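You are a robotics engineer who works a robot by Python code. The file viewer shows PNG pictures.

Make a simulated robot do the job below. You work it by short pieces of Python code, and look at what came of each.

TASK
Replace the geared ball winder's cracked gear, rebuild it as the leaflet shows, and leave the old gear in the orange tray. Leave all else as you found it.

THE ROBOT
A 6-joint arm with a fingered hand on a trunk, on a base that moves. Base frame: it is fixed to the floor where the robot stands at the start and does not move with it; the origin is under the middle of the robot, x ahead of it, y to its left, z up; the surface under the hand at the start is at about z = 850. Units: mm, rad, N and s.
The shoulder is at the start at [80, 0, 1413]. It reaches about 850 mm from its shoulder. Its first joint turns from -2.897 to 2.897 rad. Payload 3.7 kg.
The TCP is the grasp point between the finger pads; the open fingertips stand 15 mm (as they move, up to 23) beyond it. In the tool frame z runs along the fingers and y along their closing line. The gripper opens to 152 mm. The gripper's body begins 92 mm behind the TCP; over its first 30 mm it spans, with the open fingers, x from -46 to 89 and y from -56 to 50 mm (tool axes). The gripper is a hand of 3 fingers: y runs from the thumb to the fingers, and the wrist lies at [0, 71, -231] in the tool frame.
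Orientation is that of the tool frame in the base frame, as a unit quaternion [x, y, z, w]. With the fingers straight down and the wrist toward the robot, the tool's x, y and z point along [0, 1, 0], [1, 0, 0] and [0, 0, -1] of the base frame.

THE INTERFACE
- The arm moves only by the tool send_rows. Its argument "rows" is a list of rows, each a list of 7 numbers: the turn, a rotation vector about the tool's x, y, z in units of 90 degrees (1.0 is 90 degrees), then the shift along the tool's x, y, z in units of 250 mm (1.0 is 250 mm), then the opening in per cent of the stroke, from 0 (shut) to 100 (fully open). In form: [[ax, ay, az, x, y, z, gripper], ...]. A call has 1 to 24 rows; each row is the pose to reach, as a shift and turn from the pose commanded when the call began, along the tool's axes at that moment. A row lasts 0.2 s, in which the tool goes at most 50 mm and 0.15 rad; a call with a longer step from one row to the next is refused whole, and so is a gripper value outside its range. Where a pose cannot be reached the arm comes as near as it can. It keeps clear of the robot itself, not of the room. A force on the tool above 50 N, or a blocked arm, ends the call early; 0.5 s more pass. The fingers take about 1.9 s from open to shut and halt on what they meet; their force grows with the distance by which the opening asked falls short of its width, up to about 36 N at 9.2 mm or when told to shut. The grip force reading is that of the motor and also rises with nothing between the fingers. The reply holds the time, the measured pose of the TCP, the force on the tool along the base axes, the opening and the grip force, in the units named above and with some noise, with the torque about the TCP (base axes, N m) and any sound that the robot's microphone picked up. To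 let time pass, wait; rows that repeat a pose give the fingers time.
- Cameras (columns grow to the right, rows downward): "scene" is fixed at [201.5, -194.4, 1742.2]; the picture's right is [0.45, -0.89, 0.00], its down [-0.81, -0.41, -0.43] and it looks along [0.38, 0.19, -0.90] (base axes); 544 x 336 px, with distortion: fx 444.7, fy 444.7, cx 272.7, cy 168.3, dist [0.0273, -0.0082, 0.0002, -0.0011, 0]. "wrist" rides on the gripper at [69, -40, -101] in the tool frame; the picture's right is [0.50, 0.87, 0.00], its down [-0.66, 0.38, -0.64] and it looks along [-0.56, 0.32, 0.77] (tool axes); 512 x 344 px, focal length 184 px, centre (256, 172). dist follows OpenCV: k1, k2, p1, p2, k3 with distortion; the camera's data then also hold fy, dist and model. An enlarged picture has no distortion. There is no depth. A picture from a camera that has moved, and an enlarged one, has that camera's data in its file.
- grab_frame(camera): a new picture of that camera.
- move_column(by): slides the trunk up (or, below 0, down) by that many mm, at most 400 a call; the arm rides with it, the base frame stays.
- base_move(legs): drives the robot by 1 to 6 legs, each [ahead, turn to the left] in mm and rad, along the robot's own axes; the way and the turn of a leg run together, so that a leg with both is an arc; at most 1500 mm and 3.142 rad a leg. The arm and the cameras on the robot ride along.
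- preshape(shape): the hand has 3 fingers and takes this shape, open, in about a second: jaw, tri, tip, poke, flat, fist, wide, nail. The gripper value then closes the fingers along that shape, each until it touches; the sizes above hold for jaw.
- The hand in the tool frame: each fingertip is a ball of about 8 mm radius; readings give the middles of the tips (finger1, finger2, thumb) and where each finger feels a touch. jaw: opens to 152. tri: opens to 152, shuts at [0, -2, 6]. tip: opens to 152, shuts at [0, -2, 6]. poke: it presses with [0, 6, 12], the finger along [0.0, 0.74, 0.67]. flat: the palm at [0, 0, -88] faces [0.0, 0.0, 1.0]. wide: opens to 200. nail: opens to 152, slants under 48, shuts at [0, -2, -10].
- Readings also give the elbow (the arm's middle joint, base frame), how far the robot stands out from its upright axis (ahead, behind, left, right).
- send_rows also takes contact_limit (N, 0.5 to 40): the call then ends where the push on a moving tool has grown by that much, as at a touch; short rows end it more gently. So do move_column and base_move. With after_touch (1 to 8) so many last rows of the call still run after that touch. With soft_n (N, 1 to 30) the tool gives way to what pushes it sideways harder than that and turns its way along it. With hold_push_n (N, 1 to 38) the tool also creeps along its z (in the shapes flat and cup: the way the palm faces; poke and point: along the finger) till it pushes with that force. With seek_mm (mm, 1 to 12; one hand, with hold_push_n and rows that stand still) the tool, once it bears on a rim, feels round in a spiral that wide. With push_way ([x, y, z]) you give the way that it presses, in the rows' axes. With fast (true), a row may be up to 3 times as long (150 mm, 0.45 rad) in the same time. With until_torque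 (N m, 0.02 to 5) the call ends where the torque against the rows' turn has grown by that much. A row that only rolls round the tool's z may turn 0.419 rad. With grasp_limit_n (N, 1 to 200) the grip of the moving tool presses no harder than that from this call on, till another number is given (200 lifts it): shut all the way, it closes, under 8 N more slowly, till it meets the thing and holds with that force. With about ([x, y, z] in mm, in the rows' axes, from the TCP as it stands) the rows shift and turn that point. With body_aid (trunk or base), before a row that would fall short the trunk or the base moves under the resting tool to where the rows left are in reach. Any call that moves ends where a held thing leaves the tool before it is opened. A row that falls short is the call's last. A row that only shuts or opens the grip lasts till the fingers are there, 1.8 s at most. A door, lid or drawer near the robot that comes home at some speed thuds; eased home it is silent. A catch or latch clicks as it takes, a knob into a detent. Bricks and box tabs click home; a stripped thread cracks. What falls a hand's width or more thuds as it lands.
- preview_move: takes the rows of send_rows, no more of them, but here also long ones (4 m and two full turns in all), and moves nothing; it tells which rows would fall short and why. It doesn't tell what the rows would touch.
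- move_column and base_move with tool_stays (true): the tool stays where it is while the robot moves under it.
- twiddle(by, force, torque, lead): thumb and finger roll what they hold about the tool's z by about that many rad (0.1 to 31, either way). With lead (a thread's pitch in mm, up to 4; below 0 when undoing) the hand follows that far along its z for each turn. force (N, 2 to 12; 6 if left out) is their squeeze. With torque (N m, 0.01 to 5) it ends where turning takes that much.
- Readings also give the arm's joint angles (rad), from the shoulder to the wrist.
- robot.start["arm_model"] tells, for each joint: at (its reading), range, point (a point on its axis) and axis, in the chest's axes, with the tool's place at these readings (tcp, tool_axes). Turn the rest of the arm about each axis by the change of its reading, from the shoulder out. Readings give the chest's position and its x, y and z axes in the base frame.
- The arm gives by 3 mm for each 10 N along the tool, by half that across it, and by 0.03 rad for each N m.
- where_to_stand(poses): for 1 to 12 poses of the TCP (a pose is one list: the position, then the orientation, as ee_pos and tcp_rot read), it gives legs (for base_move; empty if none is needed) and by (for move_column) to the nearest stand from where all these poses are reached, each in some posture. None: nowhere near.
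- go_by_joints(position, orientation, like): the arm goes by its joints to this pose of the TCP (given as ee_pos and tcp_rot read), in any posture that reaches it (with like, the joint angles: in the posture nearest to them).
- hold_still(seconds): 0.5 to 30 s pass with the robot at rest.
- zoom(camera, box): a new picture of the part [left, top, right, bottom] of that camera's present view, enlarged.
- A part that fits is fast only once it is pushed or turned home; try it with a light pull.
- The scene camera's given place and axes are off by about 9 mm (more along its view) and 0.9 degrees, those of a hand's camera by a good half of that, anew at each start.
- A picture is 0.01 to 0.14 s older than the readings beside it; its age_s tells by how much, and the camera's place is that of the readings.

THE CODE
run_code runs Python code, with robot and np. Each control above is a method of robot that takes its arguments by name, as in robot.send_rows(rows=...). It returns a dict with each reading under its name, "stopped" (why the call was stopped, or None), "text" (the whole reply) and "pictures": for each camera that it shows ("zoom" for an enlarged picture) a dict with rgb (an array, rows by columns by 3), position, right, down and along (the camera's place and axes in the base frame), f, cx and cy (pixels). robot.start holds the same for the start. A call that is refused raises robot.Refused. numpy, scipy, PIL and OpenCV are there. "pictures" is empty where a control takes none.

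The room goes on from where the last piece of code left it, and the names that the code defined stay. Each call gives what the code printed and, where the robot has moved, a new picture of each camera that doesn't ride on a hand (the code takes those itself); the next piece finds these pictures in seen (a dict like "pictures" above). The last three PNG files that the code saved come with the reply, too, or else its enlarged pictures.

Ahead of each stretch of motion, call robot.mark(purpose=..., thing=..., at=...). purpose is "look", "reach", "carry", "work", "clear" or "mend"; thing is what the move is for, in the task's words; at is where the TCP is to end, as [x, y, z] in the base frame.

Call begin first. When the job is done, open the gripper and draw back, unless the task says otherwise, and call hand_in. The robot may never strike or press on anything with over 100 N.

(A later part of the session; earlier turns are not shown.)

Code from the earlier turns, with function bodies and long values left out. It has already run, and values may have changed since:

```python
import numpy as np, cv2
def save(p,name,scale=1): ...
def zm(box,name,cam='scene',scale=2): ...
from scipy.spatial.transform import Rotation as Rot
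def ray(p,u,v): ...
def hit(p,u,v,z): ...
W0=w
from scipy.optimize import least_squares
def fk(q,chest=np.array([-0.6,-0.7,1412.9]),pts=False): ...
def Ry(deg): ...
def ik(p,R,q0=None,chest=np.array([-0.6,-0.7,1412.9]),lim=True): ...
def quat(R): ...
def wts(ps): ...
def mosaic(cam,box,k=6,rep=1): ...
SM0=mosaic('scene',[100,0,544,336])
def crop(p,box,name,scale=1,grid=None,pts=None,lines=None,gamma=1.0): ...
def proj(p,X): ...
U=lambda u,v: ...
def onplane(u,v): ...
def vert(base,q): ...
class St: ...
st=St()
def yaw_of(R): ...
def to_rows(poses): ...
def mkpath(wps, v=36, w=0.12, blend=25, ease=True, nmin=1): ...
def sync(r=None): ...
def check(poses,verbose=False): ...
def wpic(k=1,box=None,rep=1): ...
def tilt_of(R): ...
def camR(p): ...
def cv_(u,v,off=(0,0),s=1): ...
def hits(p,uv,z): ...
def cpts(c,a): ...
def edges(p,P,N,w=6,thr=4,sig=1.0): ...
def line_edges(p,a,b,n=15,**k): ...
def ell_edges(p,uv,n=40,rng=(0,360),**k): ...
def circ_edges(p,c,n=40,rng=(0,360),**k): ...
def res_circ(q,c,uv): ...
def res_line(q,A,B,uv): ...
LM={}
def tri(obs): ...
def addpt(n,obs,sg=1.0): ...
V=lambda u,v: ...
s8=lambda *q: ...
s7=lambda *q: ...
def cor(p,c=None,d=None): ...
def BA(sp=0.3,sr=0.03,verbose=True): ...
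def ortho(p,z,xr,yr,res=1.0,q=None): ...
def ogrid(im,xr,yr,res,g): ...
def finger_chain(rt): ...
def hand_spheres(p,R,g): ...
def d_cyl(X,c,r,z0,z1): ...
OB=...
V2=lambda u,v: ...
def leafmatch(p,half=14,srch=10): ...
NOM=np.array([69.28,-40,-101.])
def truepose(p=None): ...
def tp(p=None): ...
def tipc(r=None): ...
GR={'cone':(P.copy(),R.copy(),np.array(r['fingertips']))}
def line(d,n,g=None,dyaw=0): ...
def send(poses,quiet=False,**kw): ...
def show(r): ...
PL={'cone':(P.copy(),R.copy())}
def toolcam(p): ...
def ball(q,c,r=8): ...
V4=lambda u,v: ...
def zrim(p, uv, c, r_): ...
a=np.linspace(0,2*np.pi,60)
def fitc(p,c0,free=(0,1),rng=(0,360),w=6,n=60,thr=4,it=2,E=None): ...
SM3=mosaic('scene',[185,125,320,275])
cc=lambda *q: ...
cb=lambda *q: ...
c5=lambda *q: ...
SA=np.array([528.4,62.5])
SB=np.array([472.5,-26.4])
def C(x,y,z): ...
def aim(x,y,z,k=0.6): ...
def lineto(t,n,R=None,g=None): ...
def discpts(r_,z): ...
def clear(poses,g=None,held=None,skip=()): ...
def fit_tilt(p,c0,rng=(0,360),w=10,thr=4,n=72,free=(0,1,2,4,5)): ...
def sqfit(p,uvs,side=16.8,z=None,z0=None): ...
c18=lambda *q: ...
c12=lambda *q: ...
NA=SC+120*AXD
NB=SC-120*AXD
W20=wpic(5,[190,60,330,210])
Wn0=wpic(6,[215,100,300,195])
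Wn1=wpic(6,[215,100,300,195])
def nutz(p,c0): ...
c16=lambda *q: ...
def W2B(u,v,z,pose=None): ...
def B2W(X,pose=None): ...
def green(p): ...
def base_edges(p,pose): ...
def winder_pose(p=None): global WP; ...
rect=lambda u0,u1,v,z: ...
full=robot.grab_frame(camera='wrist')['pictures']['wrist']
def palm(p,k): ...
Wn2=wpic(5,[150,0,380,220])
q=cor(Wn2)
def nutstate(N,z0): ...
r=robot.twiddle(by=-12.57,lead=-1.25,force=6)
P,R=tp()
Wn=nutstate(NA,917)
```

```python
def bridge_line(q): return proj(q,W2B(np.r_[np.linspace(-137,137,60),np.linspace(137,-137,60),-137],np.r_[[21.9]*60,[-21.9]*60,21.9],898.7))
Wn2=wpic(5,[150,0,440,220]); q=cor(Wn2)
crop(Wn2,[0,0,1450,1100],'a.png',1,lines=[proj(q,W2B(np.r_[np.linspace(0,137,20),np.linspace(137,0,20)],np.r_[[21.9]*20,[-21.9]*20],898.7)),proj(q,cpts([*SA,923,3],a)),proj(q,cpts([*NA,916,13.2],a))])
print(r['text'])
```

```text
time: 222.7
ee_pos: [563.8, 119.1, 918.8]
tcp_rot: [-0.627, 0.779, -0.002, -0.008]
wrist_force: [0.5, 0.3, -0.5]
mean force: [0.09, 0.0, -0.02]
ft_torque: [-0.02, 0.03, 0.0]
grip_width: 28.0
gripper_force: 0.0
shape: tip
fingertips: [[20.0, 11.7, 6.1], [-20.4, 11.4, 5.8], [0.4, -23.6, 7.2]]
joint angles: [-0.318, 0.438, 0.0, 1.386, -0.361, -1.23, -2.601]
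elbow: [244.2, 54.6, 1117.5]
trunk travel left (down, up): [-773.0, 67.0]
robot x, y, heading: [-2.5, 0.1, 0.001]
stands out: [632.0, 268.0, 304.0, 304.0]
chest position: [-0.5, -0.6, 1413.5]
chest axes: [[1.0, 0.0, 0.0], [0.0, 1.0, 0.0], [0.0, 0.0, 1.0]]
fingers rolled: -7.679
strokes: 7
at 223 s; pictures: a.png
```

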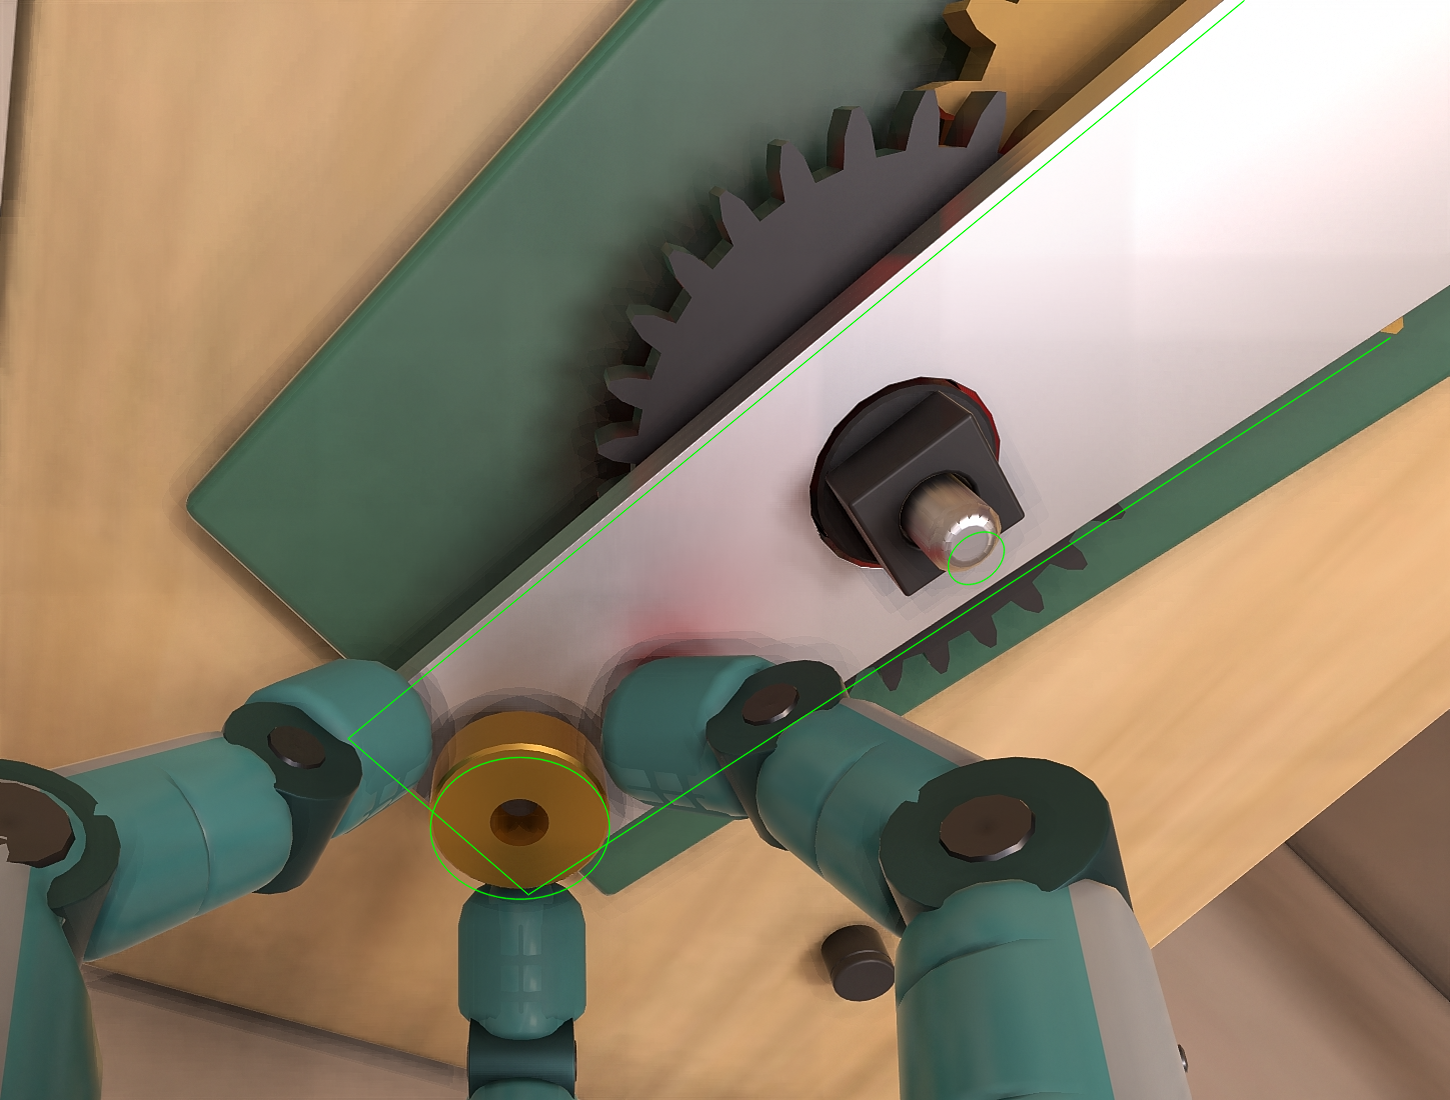

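```python
Wf=wpic(3); q=cor(Wf)
SM5=mosaic('scene',[120,60,330,250])
qs=cor(SM5)
capsxy={}
for n in ('capA','capB'):
    print(n,fitc(SM5,[*PL[n][0][:2],863.7,7.9],free=(0,1),w=6,thr=2,rng=(-60,120)))
crop(Wf,[0,0,1536,1032],'a.png',1,grid=100,pts=proj(q,np.array([LM[n] for n in LM if n.startswith('_l')])))
```

```text
capA (array([453.32, 180.12, 863.7 ,   7.9 ]), 20, 0.3989326847122663)
capB (array([401.96, 172.48, 863.7 ,   7.9 ]), 1, 4.107820890376455e-06)
at 223 s; pictures: a.png
```

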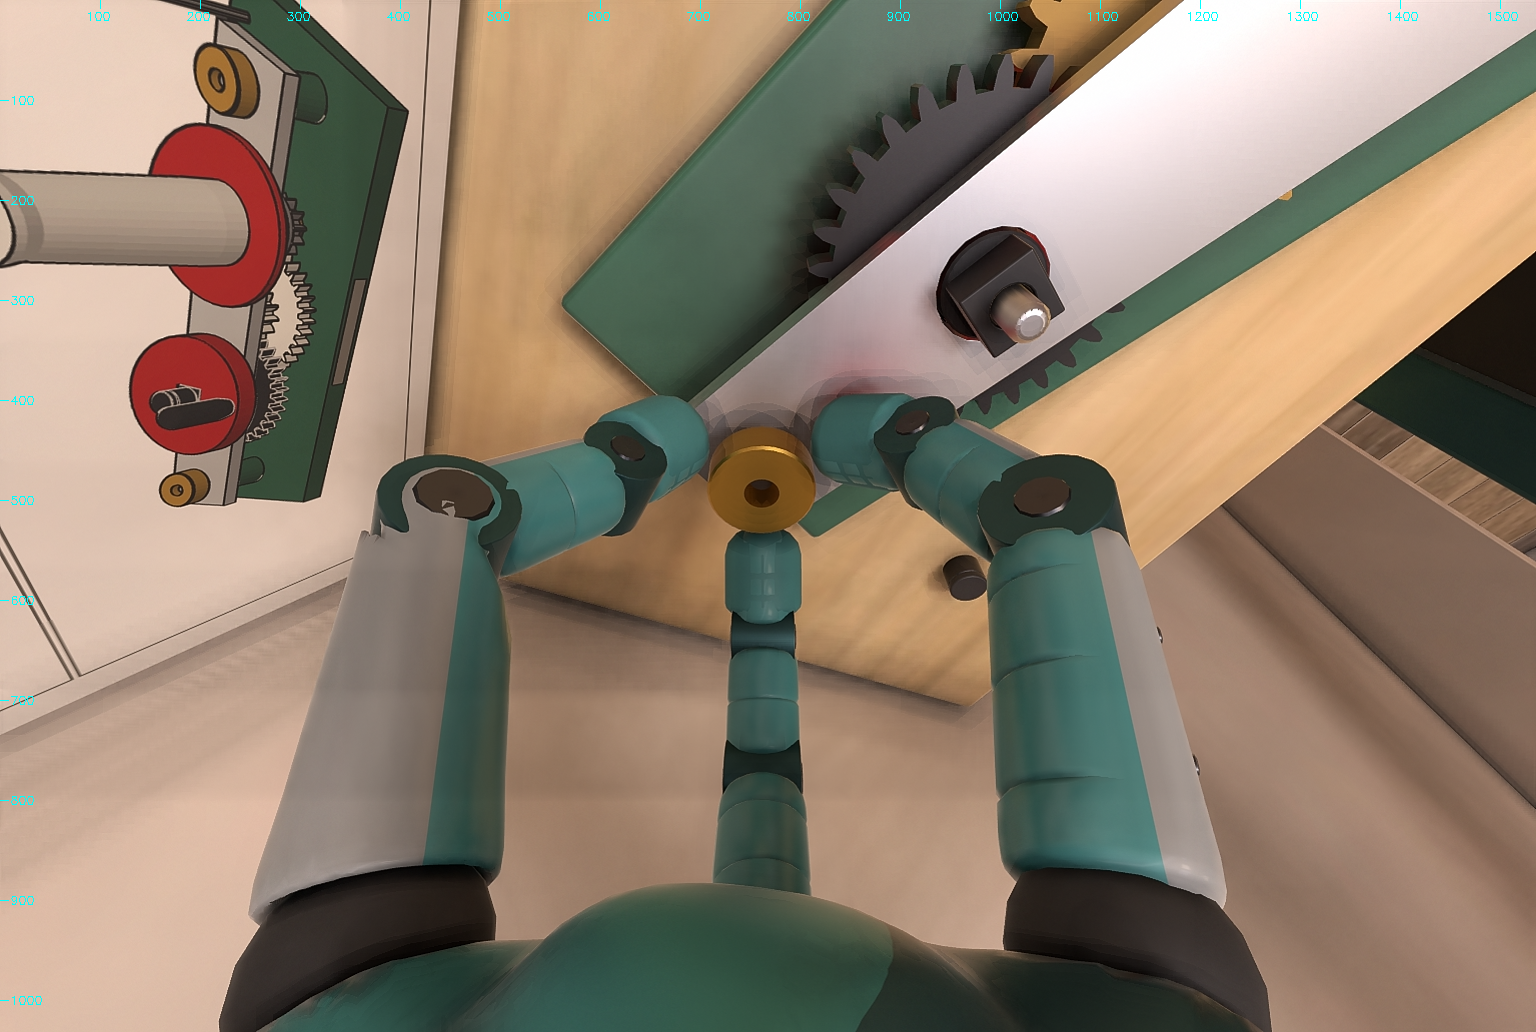

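```python
Lp=np.array([LM[n] for n in LM if n.startswith('_l')]); lc=Lp.mean(0); ln=np.linalg.svd(Lp-lc)[2][2]; ln*=-np.sign(ln[0])
def leafpts(p,mask=None,half=14,srch=16):
    q=cor(p); s_=cor(SM0)
    e1=np.cross(ln,[0,0,1.]); e1/=np.linalg.norm(e1); e2=np.cross(ln,e1); X=np.array([lc+a*e1+b*e2 for a in(-60,60) for b in(-60,60)])
    def Hm(c):
        K=np.array([[c['f'],0,c['cx']],[0,c['f'],c['cy']],[0,0,1]]); return K@camR(c).T@np.c_[e1,e2,lc-c['position']]
    H=Hm(q)@np.linalg.inv(Hm(s_))
    g1=cv2.cvtColor(p['rgb'],cv2.COLOR_RGB2GRAY); g0=cv2.warpPerspective(cv2.cvtColor(SM0['rgb'],cv2.COLOR_RGB2GRAY),H,g1.shape[::-1])
    cs=cv2.goodFeaturesToTrack(g0,80,0.03,25,mask=mask); out=[]
    for c in cs[:,0]:
        x,y=c.astype(int); b=half+srch
        if min(x,y)<b or x>=g1.shape[1]-b or y>=g1.shape[0]-b: continue
        m=cv2.matchTemplate(g1[y-b:y+b+1,x-b:x+b+1],g0[y-half:y+half+1,x-half:x+half+1],cv2.TM_CCOEFF_NORMED); j,i=np.unravel_index(m.argmax(),m.shape)
        if m.max()<0.88 or min(i,j)==0 or max(i,j)==2*srch: continue
        dx=.5*(m[j,i-1]-m[j,i+1])/(m[j,i-1]-2*m[j,i]+m[j,i+1]); dy=.5*(m[j-1,i]-m[j+1,i])/(m[j-1,i]-2*m[j,i]+m[j+1,i])
        ab=np.linalg.solve(Hm(q),[x,y,1]); out.append((lc+ab[0]/ab[2]*e1+ab[1]/ab[2]*e2,np.array([x+i-srch+dx,y+j-srch+dy])))
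    return out
mask=np.zeros(Wf['rgb'].shape[:2],np.uint8); mask[:700,:400]=255
M=leafpts(Wf,mask); print(len(M))
tc=hit(cor(SM0),*( (np.array([231,381])/2-[100,0])*6),850.5)
ex=[(np.r_[SA,923],(1031,323)),(np.array([453.3,180.1,863.7]),(966,585))]
Xs=np.array([m[0] for m in M+ex*5]); uvs=np.array([m[1] for m in M+ex*5],float)
E1=line_edges(Wf,(745,374),(1120,52),w=5); E2=line_edges(Wf,(1140,296),(1500,59),w=5)
def f(d):
    q=cor(Wf,None,d); return np.r_[(proj(q,Xs)-uvs).ravel(),res_line(q,W2B(-100,-21.9,898.7),W2B(100,-21.9,898.7),E1),res_line(q,W2B(-100,21.9,898.7),W2B(100,21.9,898.7),E2)]
s_=least_squares(f,np.zeros(6),loss='cauchy'); print(s_.x,np.median(np.abs(s_.fun)),np.median(np.abs(f(np.zeros(6)))))
P,R=truepose(Wf); Rr=Rot.from_rotvec(np.radians(s_.x[3:])).as_matrix()@R; print('real z-axis',Rr[:2,2]*57.3,'real tcp',Wf['position']+s_.x[:3]-Rr@NOM,'given',P)
```

```text
26
[ 0.63  0.72  2.32 -0.04  0.39  0.09] 0.2832824839593968 5.648435428738509
real z-axis [-1.   -0.77] real tcp [564.38 120.09 919.95] given [564.56 119.48 917.51]
at 223 s; pictures: none, as the robot has not moved
```

```python
st.p=np.array(st.r['ee_pos'],float); st.R=truepose(Wf)[1]; st.g=28
def roll(p,y0,y1,g,step=20):
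    n=max(1,int(np.ceil(abs(y1-y0)/step))); return [(p,Ry(y0+(y1-y0)*(i+1)/n),g) for i in range(n)]
p_=C(564.2,119.7,917.6)
pa=[(p_,Ry(165),34)]+roll(p_,165,100,34,22)
check(pa+roll(p_,100,180,34))
r=send(pa); P,R=tp()
r=send([(p_,st.R,0)]+roll(p_,100,180,0,14),grasp_limit_n=8); P,R=tp(); print(tipc())
Wn=nutstate(NA,916.5); crop(Wn,[0,0,510,570],'a.png',1.4,gamma=0.8)
```

```text
rows 8 ik err 0.0 q5min -1.73 q6min -2.84 q3min 0.92
every row is in reach
fingertips at the last pose, as now bent (base frame): [[551.0, 99.0, 913.0], [551.0, 139.0, 912.0], [587.0, 119.0, 911.0]]
t 224.0 pos [564.1, 118.9, 918.8] yaw 100.0 F [0.3, 0.1, 0.0] T [0.02, 0.01, 0.0] w 31.8 gf 0.0 tips [[22.0, 13.2, 6.6], [-22.7, 12.7, 4.9], [0.1, -25.9, 6.8]] q [0.934, -0.696, -1.742, -1.442] chz 1413.5
true [564.2  118.23 918.15] yaw 99.98 z-axis [ 0.17 -0.16] true-cmd [ 1.1  -0.97  0.25] true-ee [ 0.1  -0.67 -0.65]
t 226.5 pos [564.2, 119.4, 918.8] yaw -180.0 F [3.1, 0.1, -1.2] T [-0.01, -0.01, -0.05] w 20.8 gf 8.3 tips [[16.2, 9.0, 6.2], [-16.6, 10.0, 6.3], [-0.6, -18.0, 5.7]] q [1.431, -0.199, -1.169, -2.845] chz 1413.5
   | touch: [[11.4, 5.8, 6.3], [-12.1, 7.1, 5.7], [-0.7, -12.6, 6.0]]
true [563.45 118.95 917.73] yaw 179.99 z-axis [-0.04 -0.08] true-cmd [ 0.35 -0.25 -0.17] true-ee [-0.75 -0.45 -1.07]
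(array([-0.47,  0.65]), np.float64(10.646198232779312))
nut top z if on the stud 915.4926418098886 n 7 res 1.20 free xy [564.03 119.37]
at 226 s; pictures: scene, a.png
```

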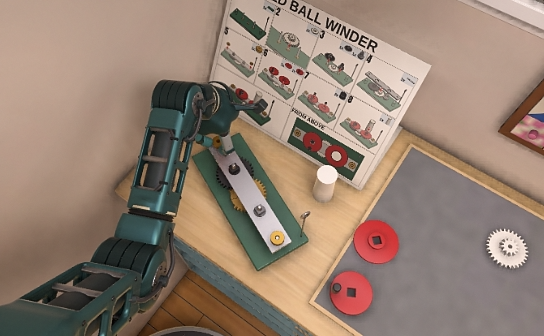

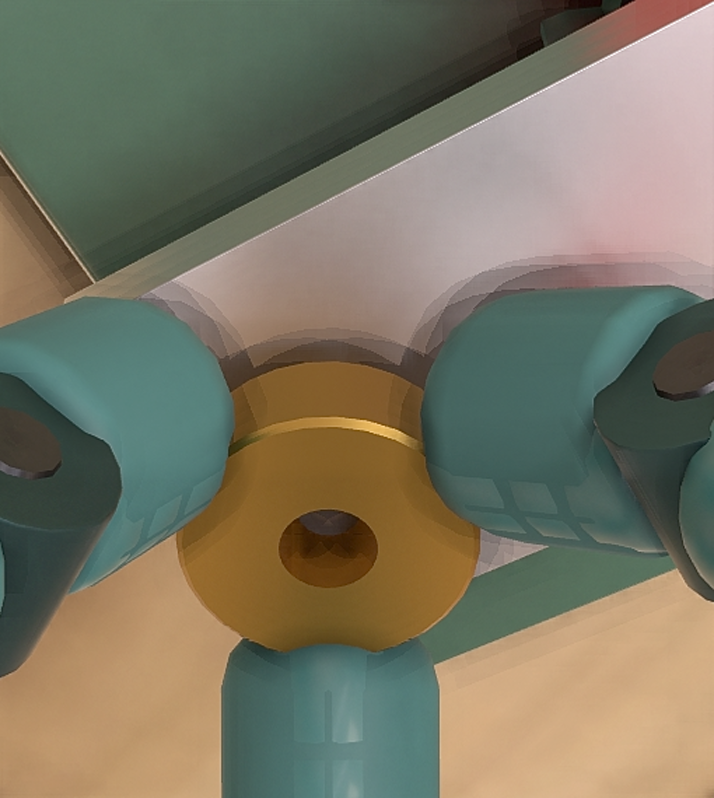

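```python
def nutstate(N,z0,rep=1):
    p=wpic(6,[215,110,300,167]); 
    c,n,e=fitc(p,[*N,z0,4.35],free=(0,1),w=14,thr=2,n=40)
    o=cor(p)['position']; d=c[:3]-o; t=((np.array(N)-o[:2])@d[:2])/(d[:2]@d[:2]); z=(o+t*d)[2]
    return z,p,n,e
print([nutstate(NA,916)[k] for k in (0,2,3)])
def unscrew(N,ztop,y0,y1,ncalls,zstop):
    dz=1.25*(y1-y0)/360
    for k in range(ncalls):
        pa=[]
        for j in range(2):
            p0=C(N[0],N[1],ztop+1.6+dz*(j+0.5))
            pa+=[(st.p if j==0 else pa[-1][0],Ry(y1),32),(p0,Ry(y1-6),32)]+roll(p0,y1-6,y0,32,23)+[(p0,Ry(y0),0)]+roll(p0,y0,y1,0,16.1)
        r=send(pa,quiet=True,grasp_limit_n=8)
        if r['stopped']: break
        z,p,n,e=nutstate(N,ztop+2*dz); print('t',r['time'],'nut top %.2f (exp %.2f)'%(z,ztop+2*dz),n,'%.2f'%e,'F',r['wrist_force'],'T',r['ft_torque'],'tips z',[t[2] for t in r['fingertips']],'touch z',[t[2] for t in r.get('touch',[]) if t],[l for l in r['text'].split('\n') if 'heard' in l])
        ztop+=2*dz
        if abs(z-ztop)>1.3 or ztop>zstop: break
    return ztop,p
zt,Wn=unscrew(NA,916.25,100,180,4,921); crop(Wn,[0,0,510,340],'a.png',1.6,gamma=0.8)
```

```text
[np.float64(914.966185100383), 23, 0.04538532950964107]
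t 235.0 nut top 916.14 (exp 916.81) 24 0.05 F [-1.1, -0.6, 1.8] T [-0.03, 0.03, -0.04] tips z [6.3, 6.3, 5.8] touch z [6.7, 6.0, 6.0] []
t 243.6 nut top 915.51 (exp 917.36) 24 0.06 F [-1.5, -1.7, 0.2] T [-0.03, 0.0, -0.02] tips z [6.2, 6.3, 6.0] touch z [6.4, 6.1, 5.2] []
at 244 s; pictures: scene, a.png
```

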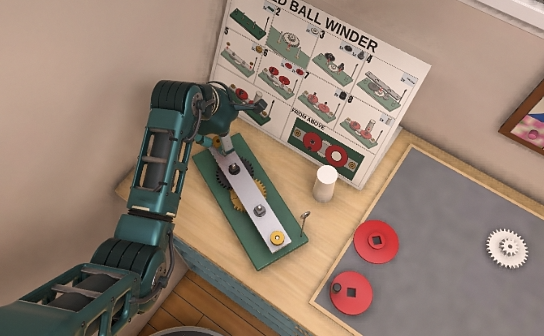

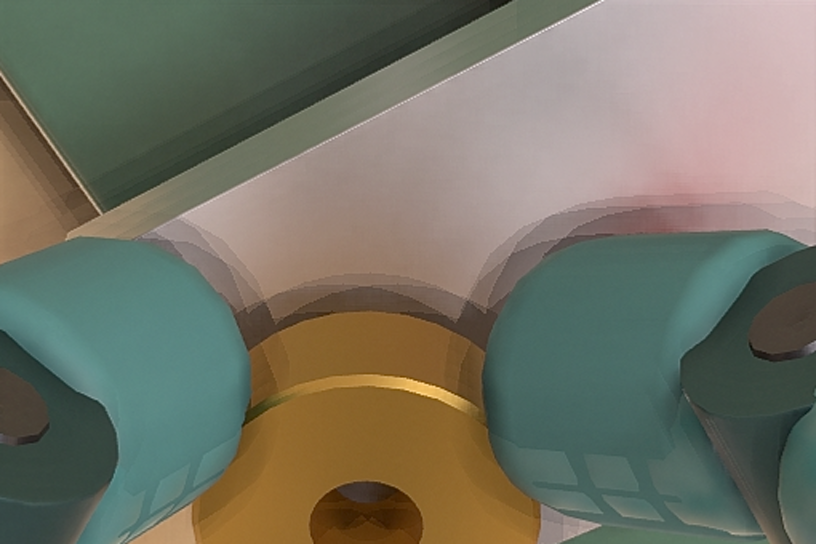

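```python
def nutstate(N,z0,rep=1):
    p=wpic(5,[205,115,307,183.8]); P,_=truepose(p)
    c,n,e=fitc(p,[*N,z0,4.35],free=(0,1),w=14,thr=2,n=40)
    o=cor(p)['position']; d=c[:3]-o; t=((np.array(N)-o[:2])@d[:2])/(d[:2]@d[:2]); z=(o+t*d)[2]
    return z,p,n,e
z,p,n,e=nutstate(NA,916); print(z,n,e); tp()
for p_,z_ in ((Wn0,913),):
    c,n,e=fitc(p_,[*NA,z_,4.35],free=(0,1),w=14,thr=2,n=40); o=cor(p_)['position']; d=c[:3]-o; t=((np.array(NA)-o[:2])@d[:2])/(d[:2]@d[:2]); print('seated',(o+t*d)[2])
S_=mosaic('scene',[185,120,275,176]); crop(S_,[0,0,540,336],'b.png',2)
crop(p,[0,0,510,344],'a.png',2,gamma=0.8)
```

```text
915.4558756375282 40 0.1505151942235185
true [564.07 119.52 918.58] yaw -179.94 z-axis [ 0.19 -0.07] true-cmd [ 0.83  0.37 -0.54] true-ee [ 1.67  1.32 -2.02]
seated 913.5475555265863
at 244 s; pictures: b.png, a.png
```

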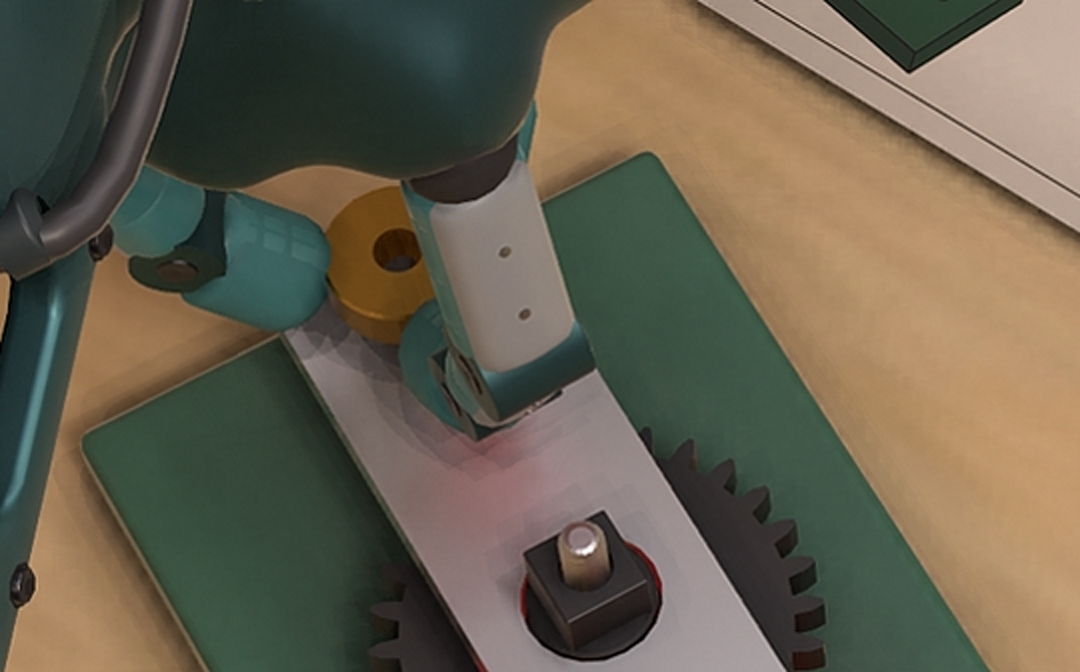

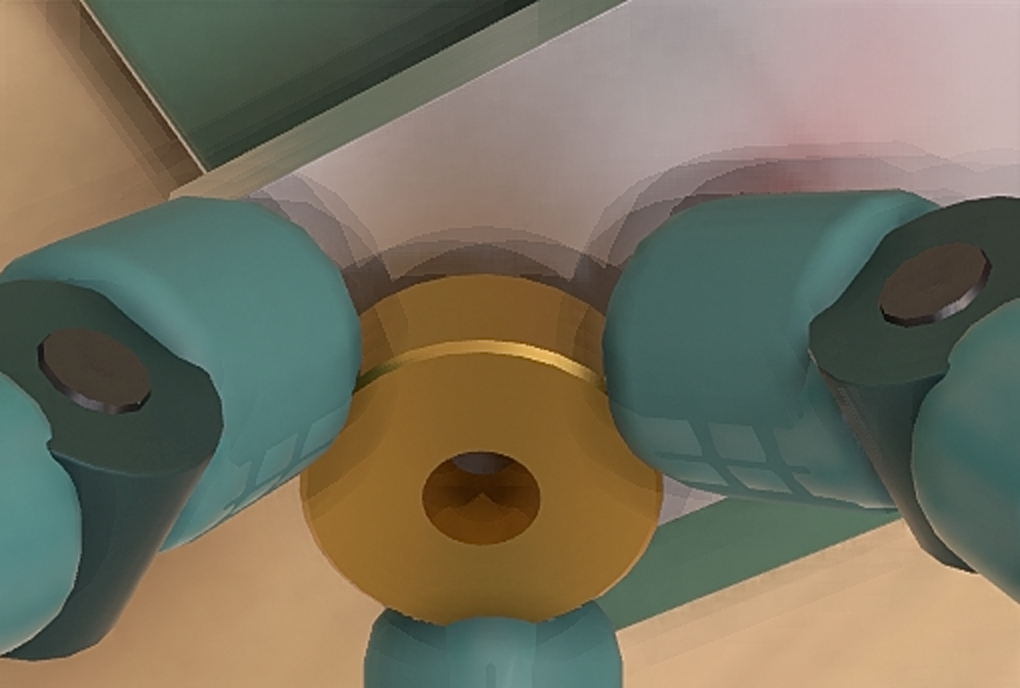

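```python
def nutz_scene(p,N,z0):
    c,n,e=fitc(p,[*N,z0,4.35],free=(0,1),w=5,thr=2,n=40,rng=(-100,130))
    o=cor(p)['position']; d=c[:3]-o; t=((np.array(N)-o[:2])@d[:2])/(d[:2]@d[:2]); return (o+t*d)[2],n,e
print(nutz_scene(SM3,NA,913.3),nutz_scene(S_,NA,917))
q=cor(Wn); crop(p,[0,0,510,344],'a.png',2,gamma=0.8,lines=[bridge_line(cor(p))[30:90]])
```

```text
(np.float64(913.448078506585), 25, 0.0524095425790312) (np.float64(917.3982615048482), 25, 0.21365166152133896)
at 244 s; pictures: a.png
```

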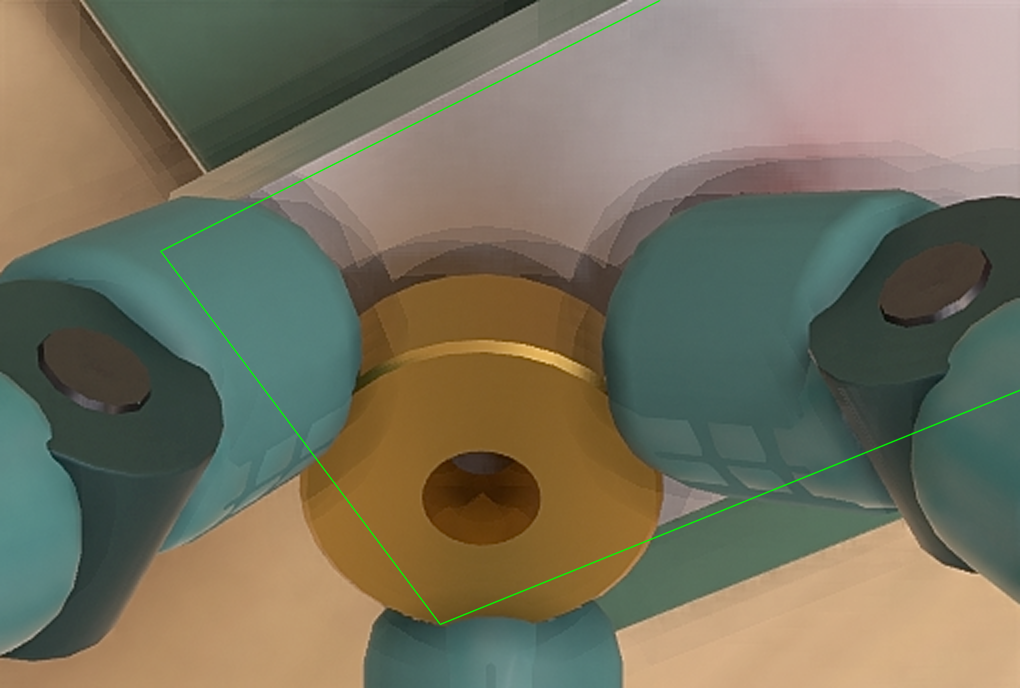

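```python
r=robot.hold_still(seconds=0.5); st.r=r; show(r); tp()
z,p2,n,e=nutstate(NA,916); print(z,n,e)
print(cv2.phaseCorrelate(cv2.cvtColor(p['rgb'],7).astype(np.float32)[:90],cv2.cvtColor(p2['rgb'],7).astype(np.float32)[:90]))
crop(p2,[0,0,510,344],'a.png',2,gamma=0.8,lines=[bridge_line(cor(p2))[30:90]])
```

```text
t 244.1 pos [562.4, 118.2, 920.7] yaw -180.0 F [-0.5, -1.4, -0.9] T [0.0, 0.01, 0.01] w 22.4 gf 5.4 tips [[16.3, 9.1, 6.2], [-16.6, 10.0, 6.3], [0.6, -20.0, 6.0]] q [1.438, -0.197, -1.171, -2.847] chz 1413.5
   | mean force: [-0.9, -0.87, -0.15]
   | touch: [[11.4, 6.6, 6.4], [-11.5, 6.0, 6.1], [1.0, -14.3, 6.0]]
true [564.06 119.52 918.72] yaw 179.96 z-axis [ 0.18 -0.05] true-cmd [ 0.83  0.37 -0.41] true-ee [ 1.66  1.32 -1.98]
915.6134697493338 40 0.16066744137511696
((-0.6096612281473313, 0.010053080314790463), 0.9774776411553224)
at 244 s; pictures: scene, a.png
```

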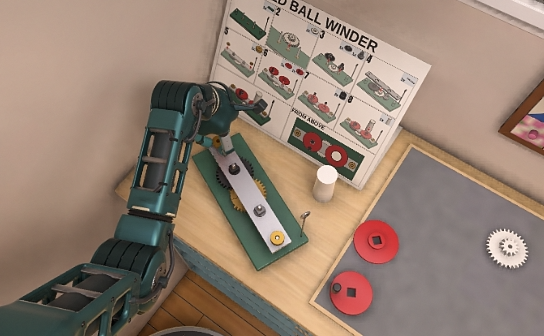

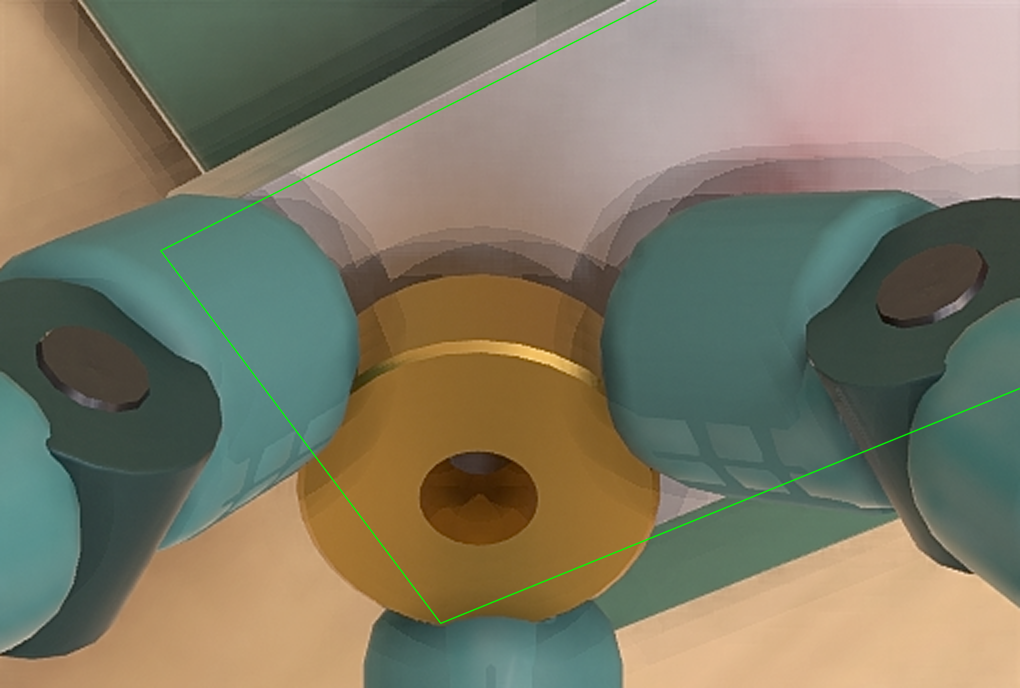

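```python
def scene_box(X,k=6):
    uv=proj(cor(SM0),X)[0]/6+[100,0]; w_,h_=544/k,336/k
    return mosaic('scene',[uv[0]-w_/2,uv[1]-h_/2,uv[0]+w_/2,uv[1]+h_/2],k=k)
def unscrew(N,ztop,y0,y1,ncalls,zstop,meas=True):
    dz=1.25*(y1-y0)/360
    for k in range(ncalls):
        pa=[]
        for j in range(2):
            p0=C(N[0],N[1],ztop+1.0+dz*(j+0.5))
            pa+=[(st.p if j==0 else pa[-1][0],Ry(y1),32),(p0,Ry(y1-6),32)]+roll(p0,y1-6,y0,32,23)+[(p0,Ry(y0),0)]+roll(p0,y0,y1,0,16.1)
        r=send(pa,quiet=True,grasp_limit_n=8)
        if r['stopped']: break
        ztop+=2*dz; p=scene_box(np.r_[N,ztop])
        try: z,n,e=nutz_scene(p,N,ztop)
        except Exception as ex: z,n,e=np.nan,0,0
        print('t',r['time'],'nut top %.2f (exp %.2f)'%(z,ztop),n,'%.2f'%e,'F',r['wrist_force'],'T',r['ft_torque'],'touch z',[t[2] for t in r.get('touch',[]) if t],[l for l in r['text'].split('\n') if 'heard' in l])
        if (meas and not abs(z-ztop)<0.8) or ztop>zstop: break
    return ztop,p
zt,Sn=unscrew(NA,917.4,100,180,8,921.5); crop(Sn,[150,70,400,270],'a.png',4,gamma=0.8)
```

```text
t 252.6 nut top 917.97 (exp 917.96) 25 0.15 F [-0.3, -2.5, -0.7] T [-0.01, -0.01, -0.02] touch z [5.8, 6.2, 6.4] []
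t 261.0 nut top 919.38 (exp 918.51) 25 0.15 F [-0.5, -1.3, 0.1] T [0.01, -0.01, 0.0] touch z [6.0, 5.9, 6.2] []
at 261 s; pictures: scene, a.png
```

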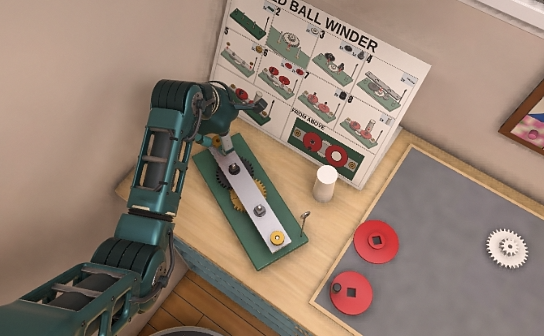

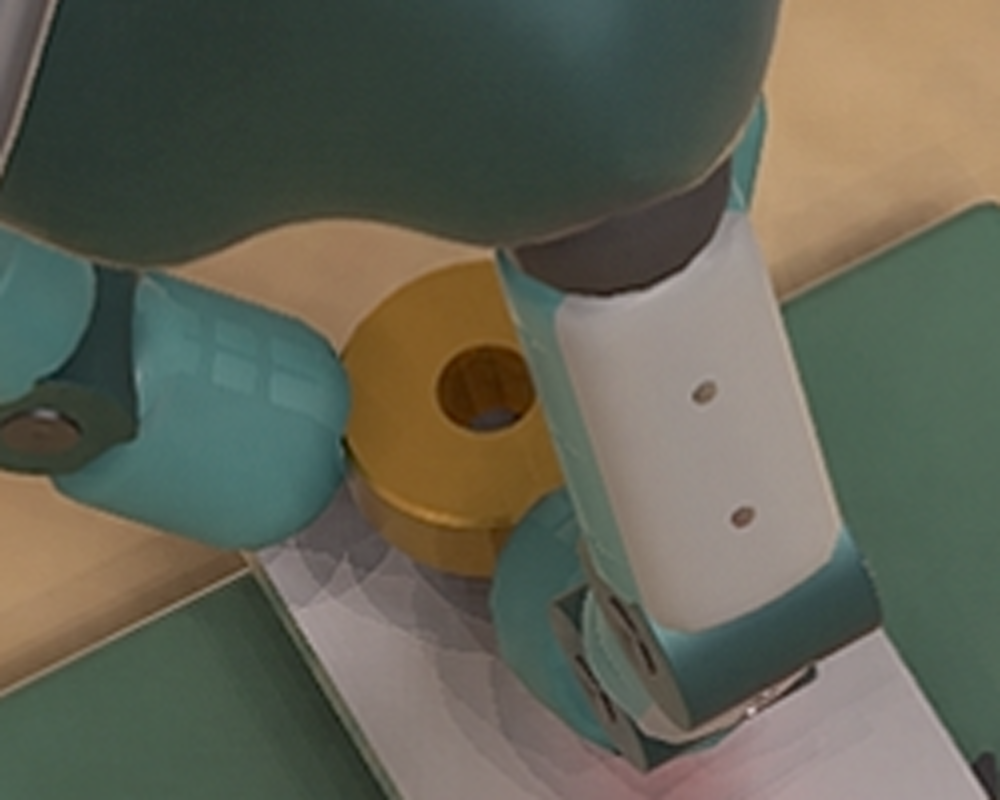

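```python
r=send([(st.p+[0,0,z],st.R,0) for z in (1.5,3.5,6,9,12,15)],contact_limit=3.5); P,R=tp()
z,p2,n,e=nutstate(NA,P[2]-1); print(z); crop(p2,[0,0,510,344],'a.png',2,gamma=0.8)
```

```text
t 262.5 pos [564.1, 118.2, 935.2] yaw 180.0 F [-0.3, -0.2, 0.2] T [-0.04, -0.03, -0.01] w 22.8 gf 7.7 tips [[16.4, 8.8, 5.6], [-16.6, 10.0, 6.3], [0.1, -19.9, 6.5]] q [1.478, -0.19, -1.223, -2.861] chz 1413.5
   | touch: [[11.6, 6.5, 6.2], [-12.0, 6.5, 6.6], [0.2, -14.2, 6.1]]
true [564.77 118.51 934.47] yaw -179.90 z-axis [-0.01 -0.11] true-cmd [ 1.54 -0.64 -0.2 ] true-ee [ 0.67  0.31 -0.73]
930.4323260209688
at 263 s; pictures: scene, a.png
```

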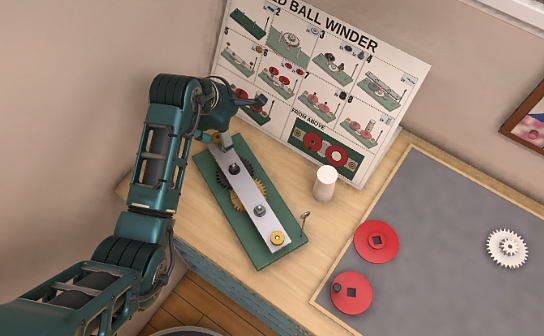

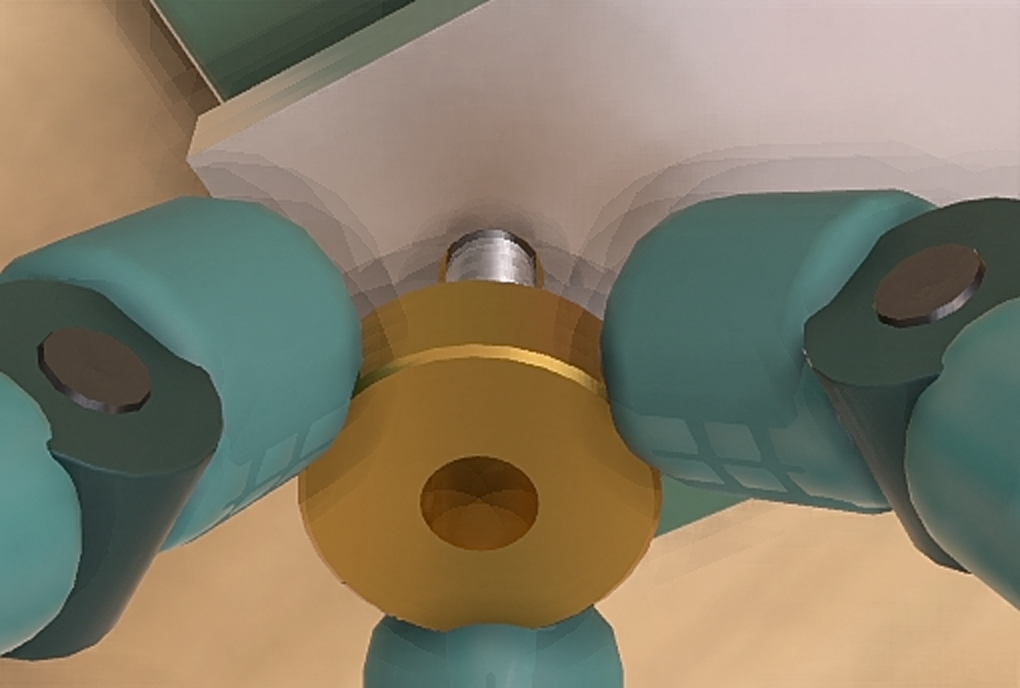

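```python
GR['nutA']=(P.copy(),R.copy(),np.array(r['fingertips']))
OB['spool']=lambda X:d_cyl(X,(534,-254),45,857,868)
robot.mark(purpose='carry',thing='the far brass nut, to the mat',at=[520,-348,875])
pa=mkpath([([562,100,975],174,None),([548,-110,1015],142,None),([528,-290,975],118,None),(C(520,-348,925),113,None),(C(520,-348,883),113,None)],v=40,w=0.13,blend=22)
check(pa); m=clear(pa,g=22); assert m>8
r=send(pa); assert not r['stopped']
r=send(line([0,0,-14],7),contact_limit=2.0); P,R=tp(); PL['nutA']=(P.copy(),R.copy())
W14=wpic(3,[170,60,340,230]); crop(W14,[0,0,510,510],'a.png',1.6,gamma=0.8)
```

```text
rows 16 ik err 0.0 q5min -1.54 q6min -2.84 q3min 0.81
every row is in reach
fingertips at the last pose, as now bent (base frame): [[500.0, -346.0, 879.0], [530.0, -333.0, 879.0], [526.0, -367.0, 879.0]]
clear {'guide': 37, 'spool': 27}
t 266.2 pos [516.7, -347.6, 885.4] yaw 112.8 F [-0.9, -0.1, 0.2] T [-0.04, 0.0, -0.05] w 23.1 gf 8.2 tips [[16.4, 8.8, 5.6], [-16.6, 10.0, 6.3], [0.1, -19.9, 6.5]] q [0.857, -0.44, -0.948, -2.419] chz 1413.5
   | touch: [[10.9, 7.6, 5.3], [-12.5, 6.0, 6.5], [0.0, -13.9, 6.7]]
t 268.1 pos [518.6, -348.4, 873.7] yaw 112.8 F [0.2, -0.1, 0.0] T [0.02, 0.0, 0.01] w 23.3 gf 7.7 tips [[16.4, 8.8, 5.6], [-16.6, 10.0, 6.3], [-0.6, -18.9, 6.3]] q [0.764, -0.463, -0.888, -2.384] chz 1413.5
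   | touch: [[10.7, 6.8, 6.0], [-11.9, 5.5, 6.0], [0.4, -14.4, 6.2]]
   | stopped in row 7: the force on the tool changed by as much as was asked; the commanded pose now lies on the row's line, as far along as the tool got
true [ 519.12 -349.49  873.77] yaw 112.87 z-axis [ 0.13 -0.04] true-cmd [ 0.22 -0.99  0.07] true-ee [ 0.52 -1.09  0.07]
at 268 s; pictures: scene, a.png
```

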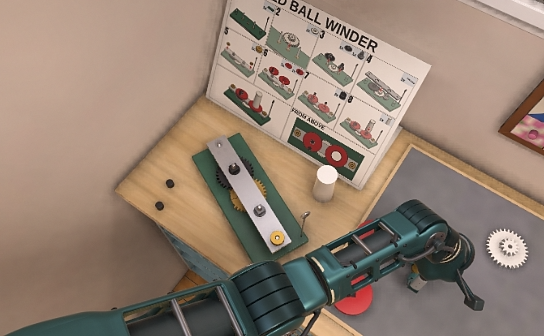

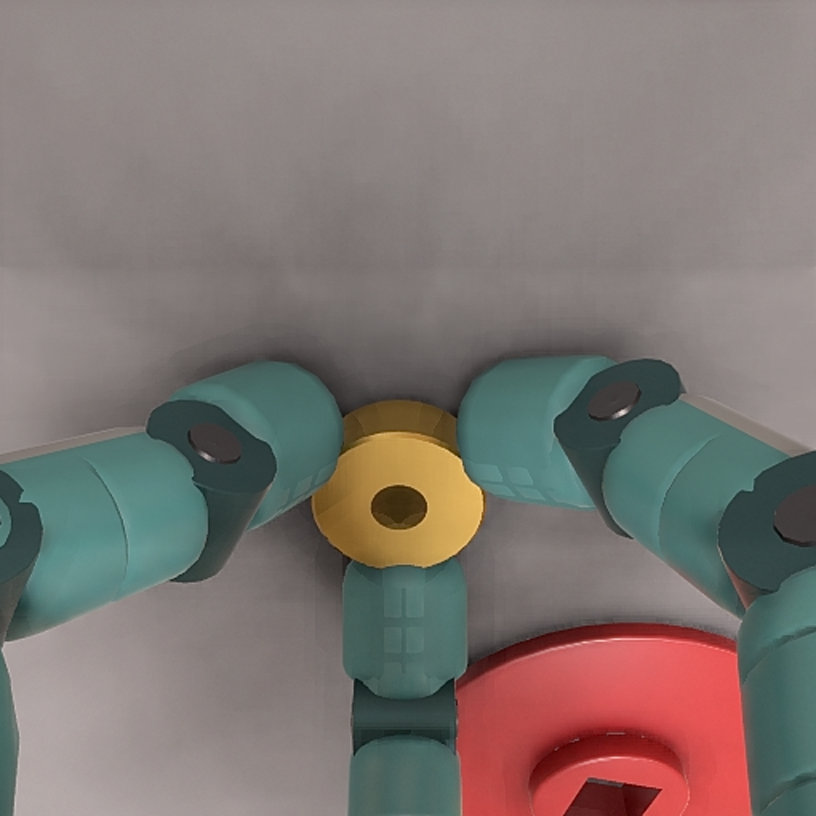

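```python
OB['shaftB']=lambda X:np.minimum(d_cyl(X,SB,4,860,923),d_cyl(X,SB,11.5,860,912))
OB['shaftA']=lambda X:np.minimum(d_cyl(X,SA,4,860,923),d_cyl(X,SA,11.5,860,912))
for yaw in range(30,136,5):
    X,r_=hand_spheres(np.r_[NB,914.5],Ry(yaw),32); g1=(OB['guide'](X)-r_).min(); 
    X,r_=hand_spheres(np.r_[NB,914.5],Ry(yaw),21); g2=(OB['guide'](X)-r_).min()
    out=[]
    for cz in (1413,1478):
        for z in (914,935):
            q,e=ik(np.r_[NB,z],Ry(yaw),np.array([0.05,0.3,0,1.5,-0.7,-1.8,-1.5]),np.array([-0.6,-0.7,cz])); out.append('%.2f%s'%(q[5],'!' if e>0.5 else ' '))
    print(yaw,'%.0f %.0f'%(g1,g2),out)
```

```text
30 -1 -1 ['-2.01!', '-2.01!', '-2.01!', '-2.01!']
35 2 2 ['-2.01!', '-2.01!', '-2.01!', '-2.01!']
40 6 6 ['-2.01!', '-2.01!', '-2.01!', '-2.01!']
45 9 9 ['-2.01!', '-2.01!', '-2.01!', '-2.01!']
50 11 11 ['-2.01!', '-2.01!', '-2.00 ', '-2.01!']
55 12 12 ['-2.01!', '-2.01!', '-1.96 ', '-2.01!']
60 11 11 ['-2.01!', '-2.01!', '-1.92 ', '-1.99 ']
65 11 11 ['-2.01!', '-2.01!', '-1.88 ', '-1.94 ']
70 11 11 ['-2.01!', '-2.01!', '-1.84 ', '-1.90 ']
75 12 12 ['-1.97 ', '-2.01!', '-1.79 ', '-1.85 ']
80 11 11 ['-1.92 ', '-1.98 ', '-1.74 ', '-1.80 ']
85 11 11 ['-1.87 ', '-1.93 ', '-1.69 ', '-1.75 ']
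90 11 11 ['-1.82 ', '-1.88 ', '-1.64 ', '-1.70 ']
95 12 12 ['-1.77 ', '-1.83 ', '-1.59 ', '-1.65 ']
100 11 10 ['-1.72 ', '-1.78 ', '-1.54 ', '-1.60 ']
105 7 7 ['-1.68 ', '-1.74 ', '-1.48 ', '-1.55 ']
110 4 4 ['-1.63 ', '-1.69 ', '-1.43 ', '-1.50 ']
115 0 0 ['-1.58 ', '-1.64 ', '-1.38 ', '-1.44 ']
120 -3 -3 ['-1.53 ', '-1.60 ', '-1.33 ', '-1.40 ']
125 -7 -7 ['-1.49 ', '-1.56 ', '-1.28 ', '-1.35 ']
130 -11 -11 ['-1.45 ', '-1.52 ', '-1.23 ', '-1.30 ']
135 -12 -12 ['-1.41 ', '-1.48 ', '-1.19 ', '-1.26 ']
at 268 s; pictures: none, as the robot has not moved
```

```python
robot.mark(purpose='clear',thing='the far brass nut',at=[519,-349,940])
r=send([(st.p,st.R,36),(st.p,st.R,36)],quiet=True)
c0=r['chest position'][2]; print(r['trunk travel left (down, up)'])
r=robot.move_column(by=64); st.r=r; show(r); st.p=st.p+[0,0,r['chest position'][2]-c0]; tp()
robot.mark(purpose='reach',thing='the near brass nut',at=[436.6,-83.6,915])
pa=mkpath([([490,-290,1010],108,36),([445,-140,1036],98,36),([435.5,-86,1025],95,36),(C(*NB,990),90,36),(C(*NB,935),80,36)],v=40,blend=14)
check(pa); m=clear(pa)
```

```text
[-773.0, 67.0]
t 270.8 pos [519.9, -348.6, 937.7] yaw 112.8 F [-0.6, 0.1, 0.0] T [0.01, 0.0, 0.01] w 34.6 gf 0.0 tips [[22.8, 12.7, 6.4], [-22.1, 13.4, 5.6], [-0.2, -26.5, 5.8]] q [0.77, -0.463, -0.892, -2.384] chz 1475.0
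true [ 519.71 -349.02  937.46] yaw 112.95 z-axis [ 0.01 -0.04] true-cmd [ 0.81 -0.52  2.26] true-ee [-0.19 -0.42 -0.24]
rows 12 ik err 0.0 q5min -1.89 q6min -2.43 q3min 0.91
every row is in reach
fingertips at the last pose, as now bent (base frame): [[415.0, -67.0, 931.0], [459.0, -75.0, 932.0], [431.0, -110.0, 932.0]]
clear {'guide': 17, 'shaftB': 34}
at 271 s; pictures: scene
```

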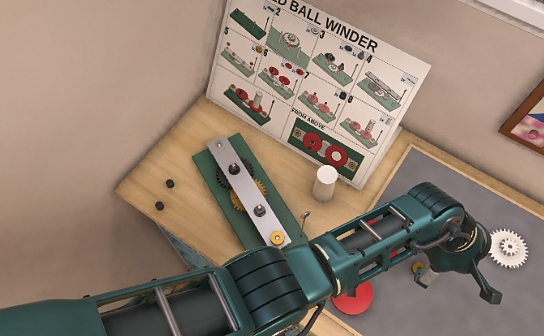

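```python
st.p=st.p+[0,0,2.5]
pa=mkpath([([490,-290,1010],108,36),([445,-140,1036],98,36),([435.5,-86,1025],95,36),(C(*NB,990),90,36),(C(*NB,935),80,36)],v=40,blend=14)
r=send(pa); P,R=tp()
W21=wpic(3); q=cor(W21)
print(fitc(W21,[*NB,913.2,4.35],free=(0,1),w=8,thr=2))
crop(W21,[0,0,1536,1032],'a.png',0.9,lines=[bridge_line(q)[50:70]])
S_=scene_box(np.r_[455,-100,960],k=4); crop(S_,[0,0,544,336],'b.png',2)
```

```text
t 273.7 pos [434.1, -84.3, 934.2] yaw 79.9 F [0.1, 0.6, 0.4] T [0.0, 0.02, -0.03] w 34.7 gf 0.0 tips [[22.8, 12.7, 6.4], [-22.1, 13.4, 5.6], [-0.2, -26.5, 5.8]] q [1.557, -0.717, -1.806, -1.59] chz 1475.7
true [434.79 -83.16 931.85] yaw 79.88 z-axis [-0.08 -0.1 ] true-cmd [-0.67  0.89 -3.45] true-ee [ 0.69  1.14 -2.35]
(array([435.55, -84.46, 913.2 ,   4.35]), 59, 0.201754885251186)
at 274 s; pictures: scene, a.png, b.png
```

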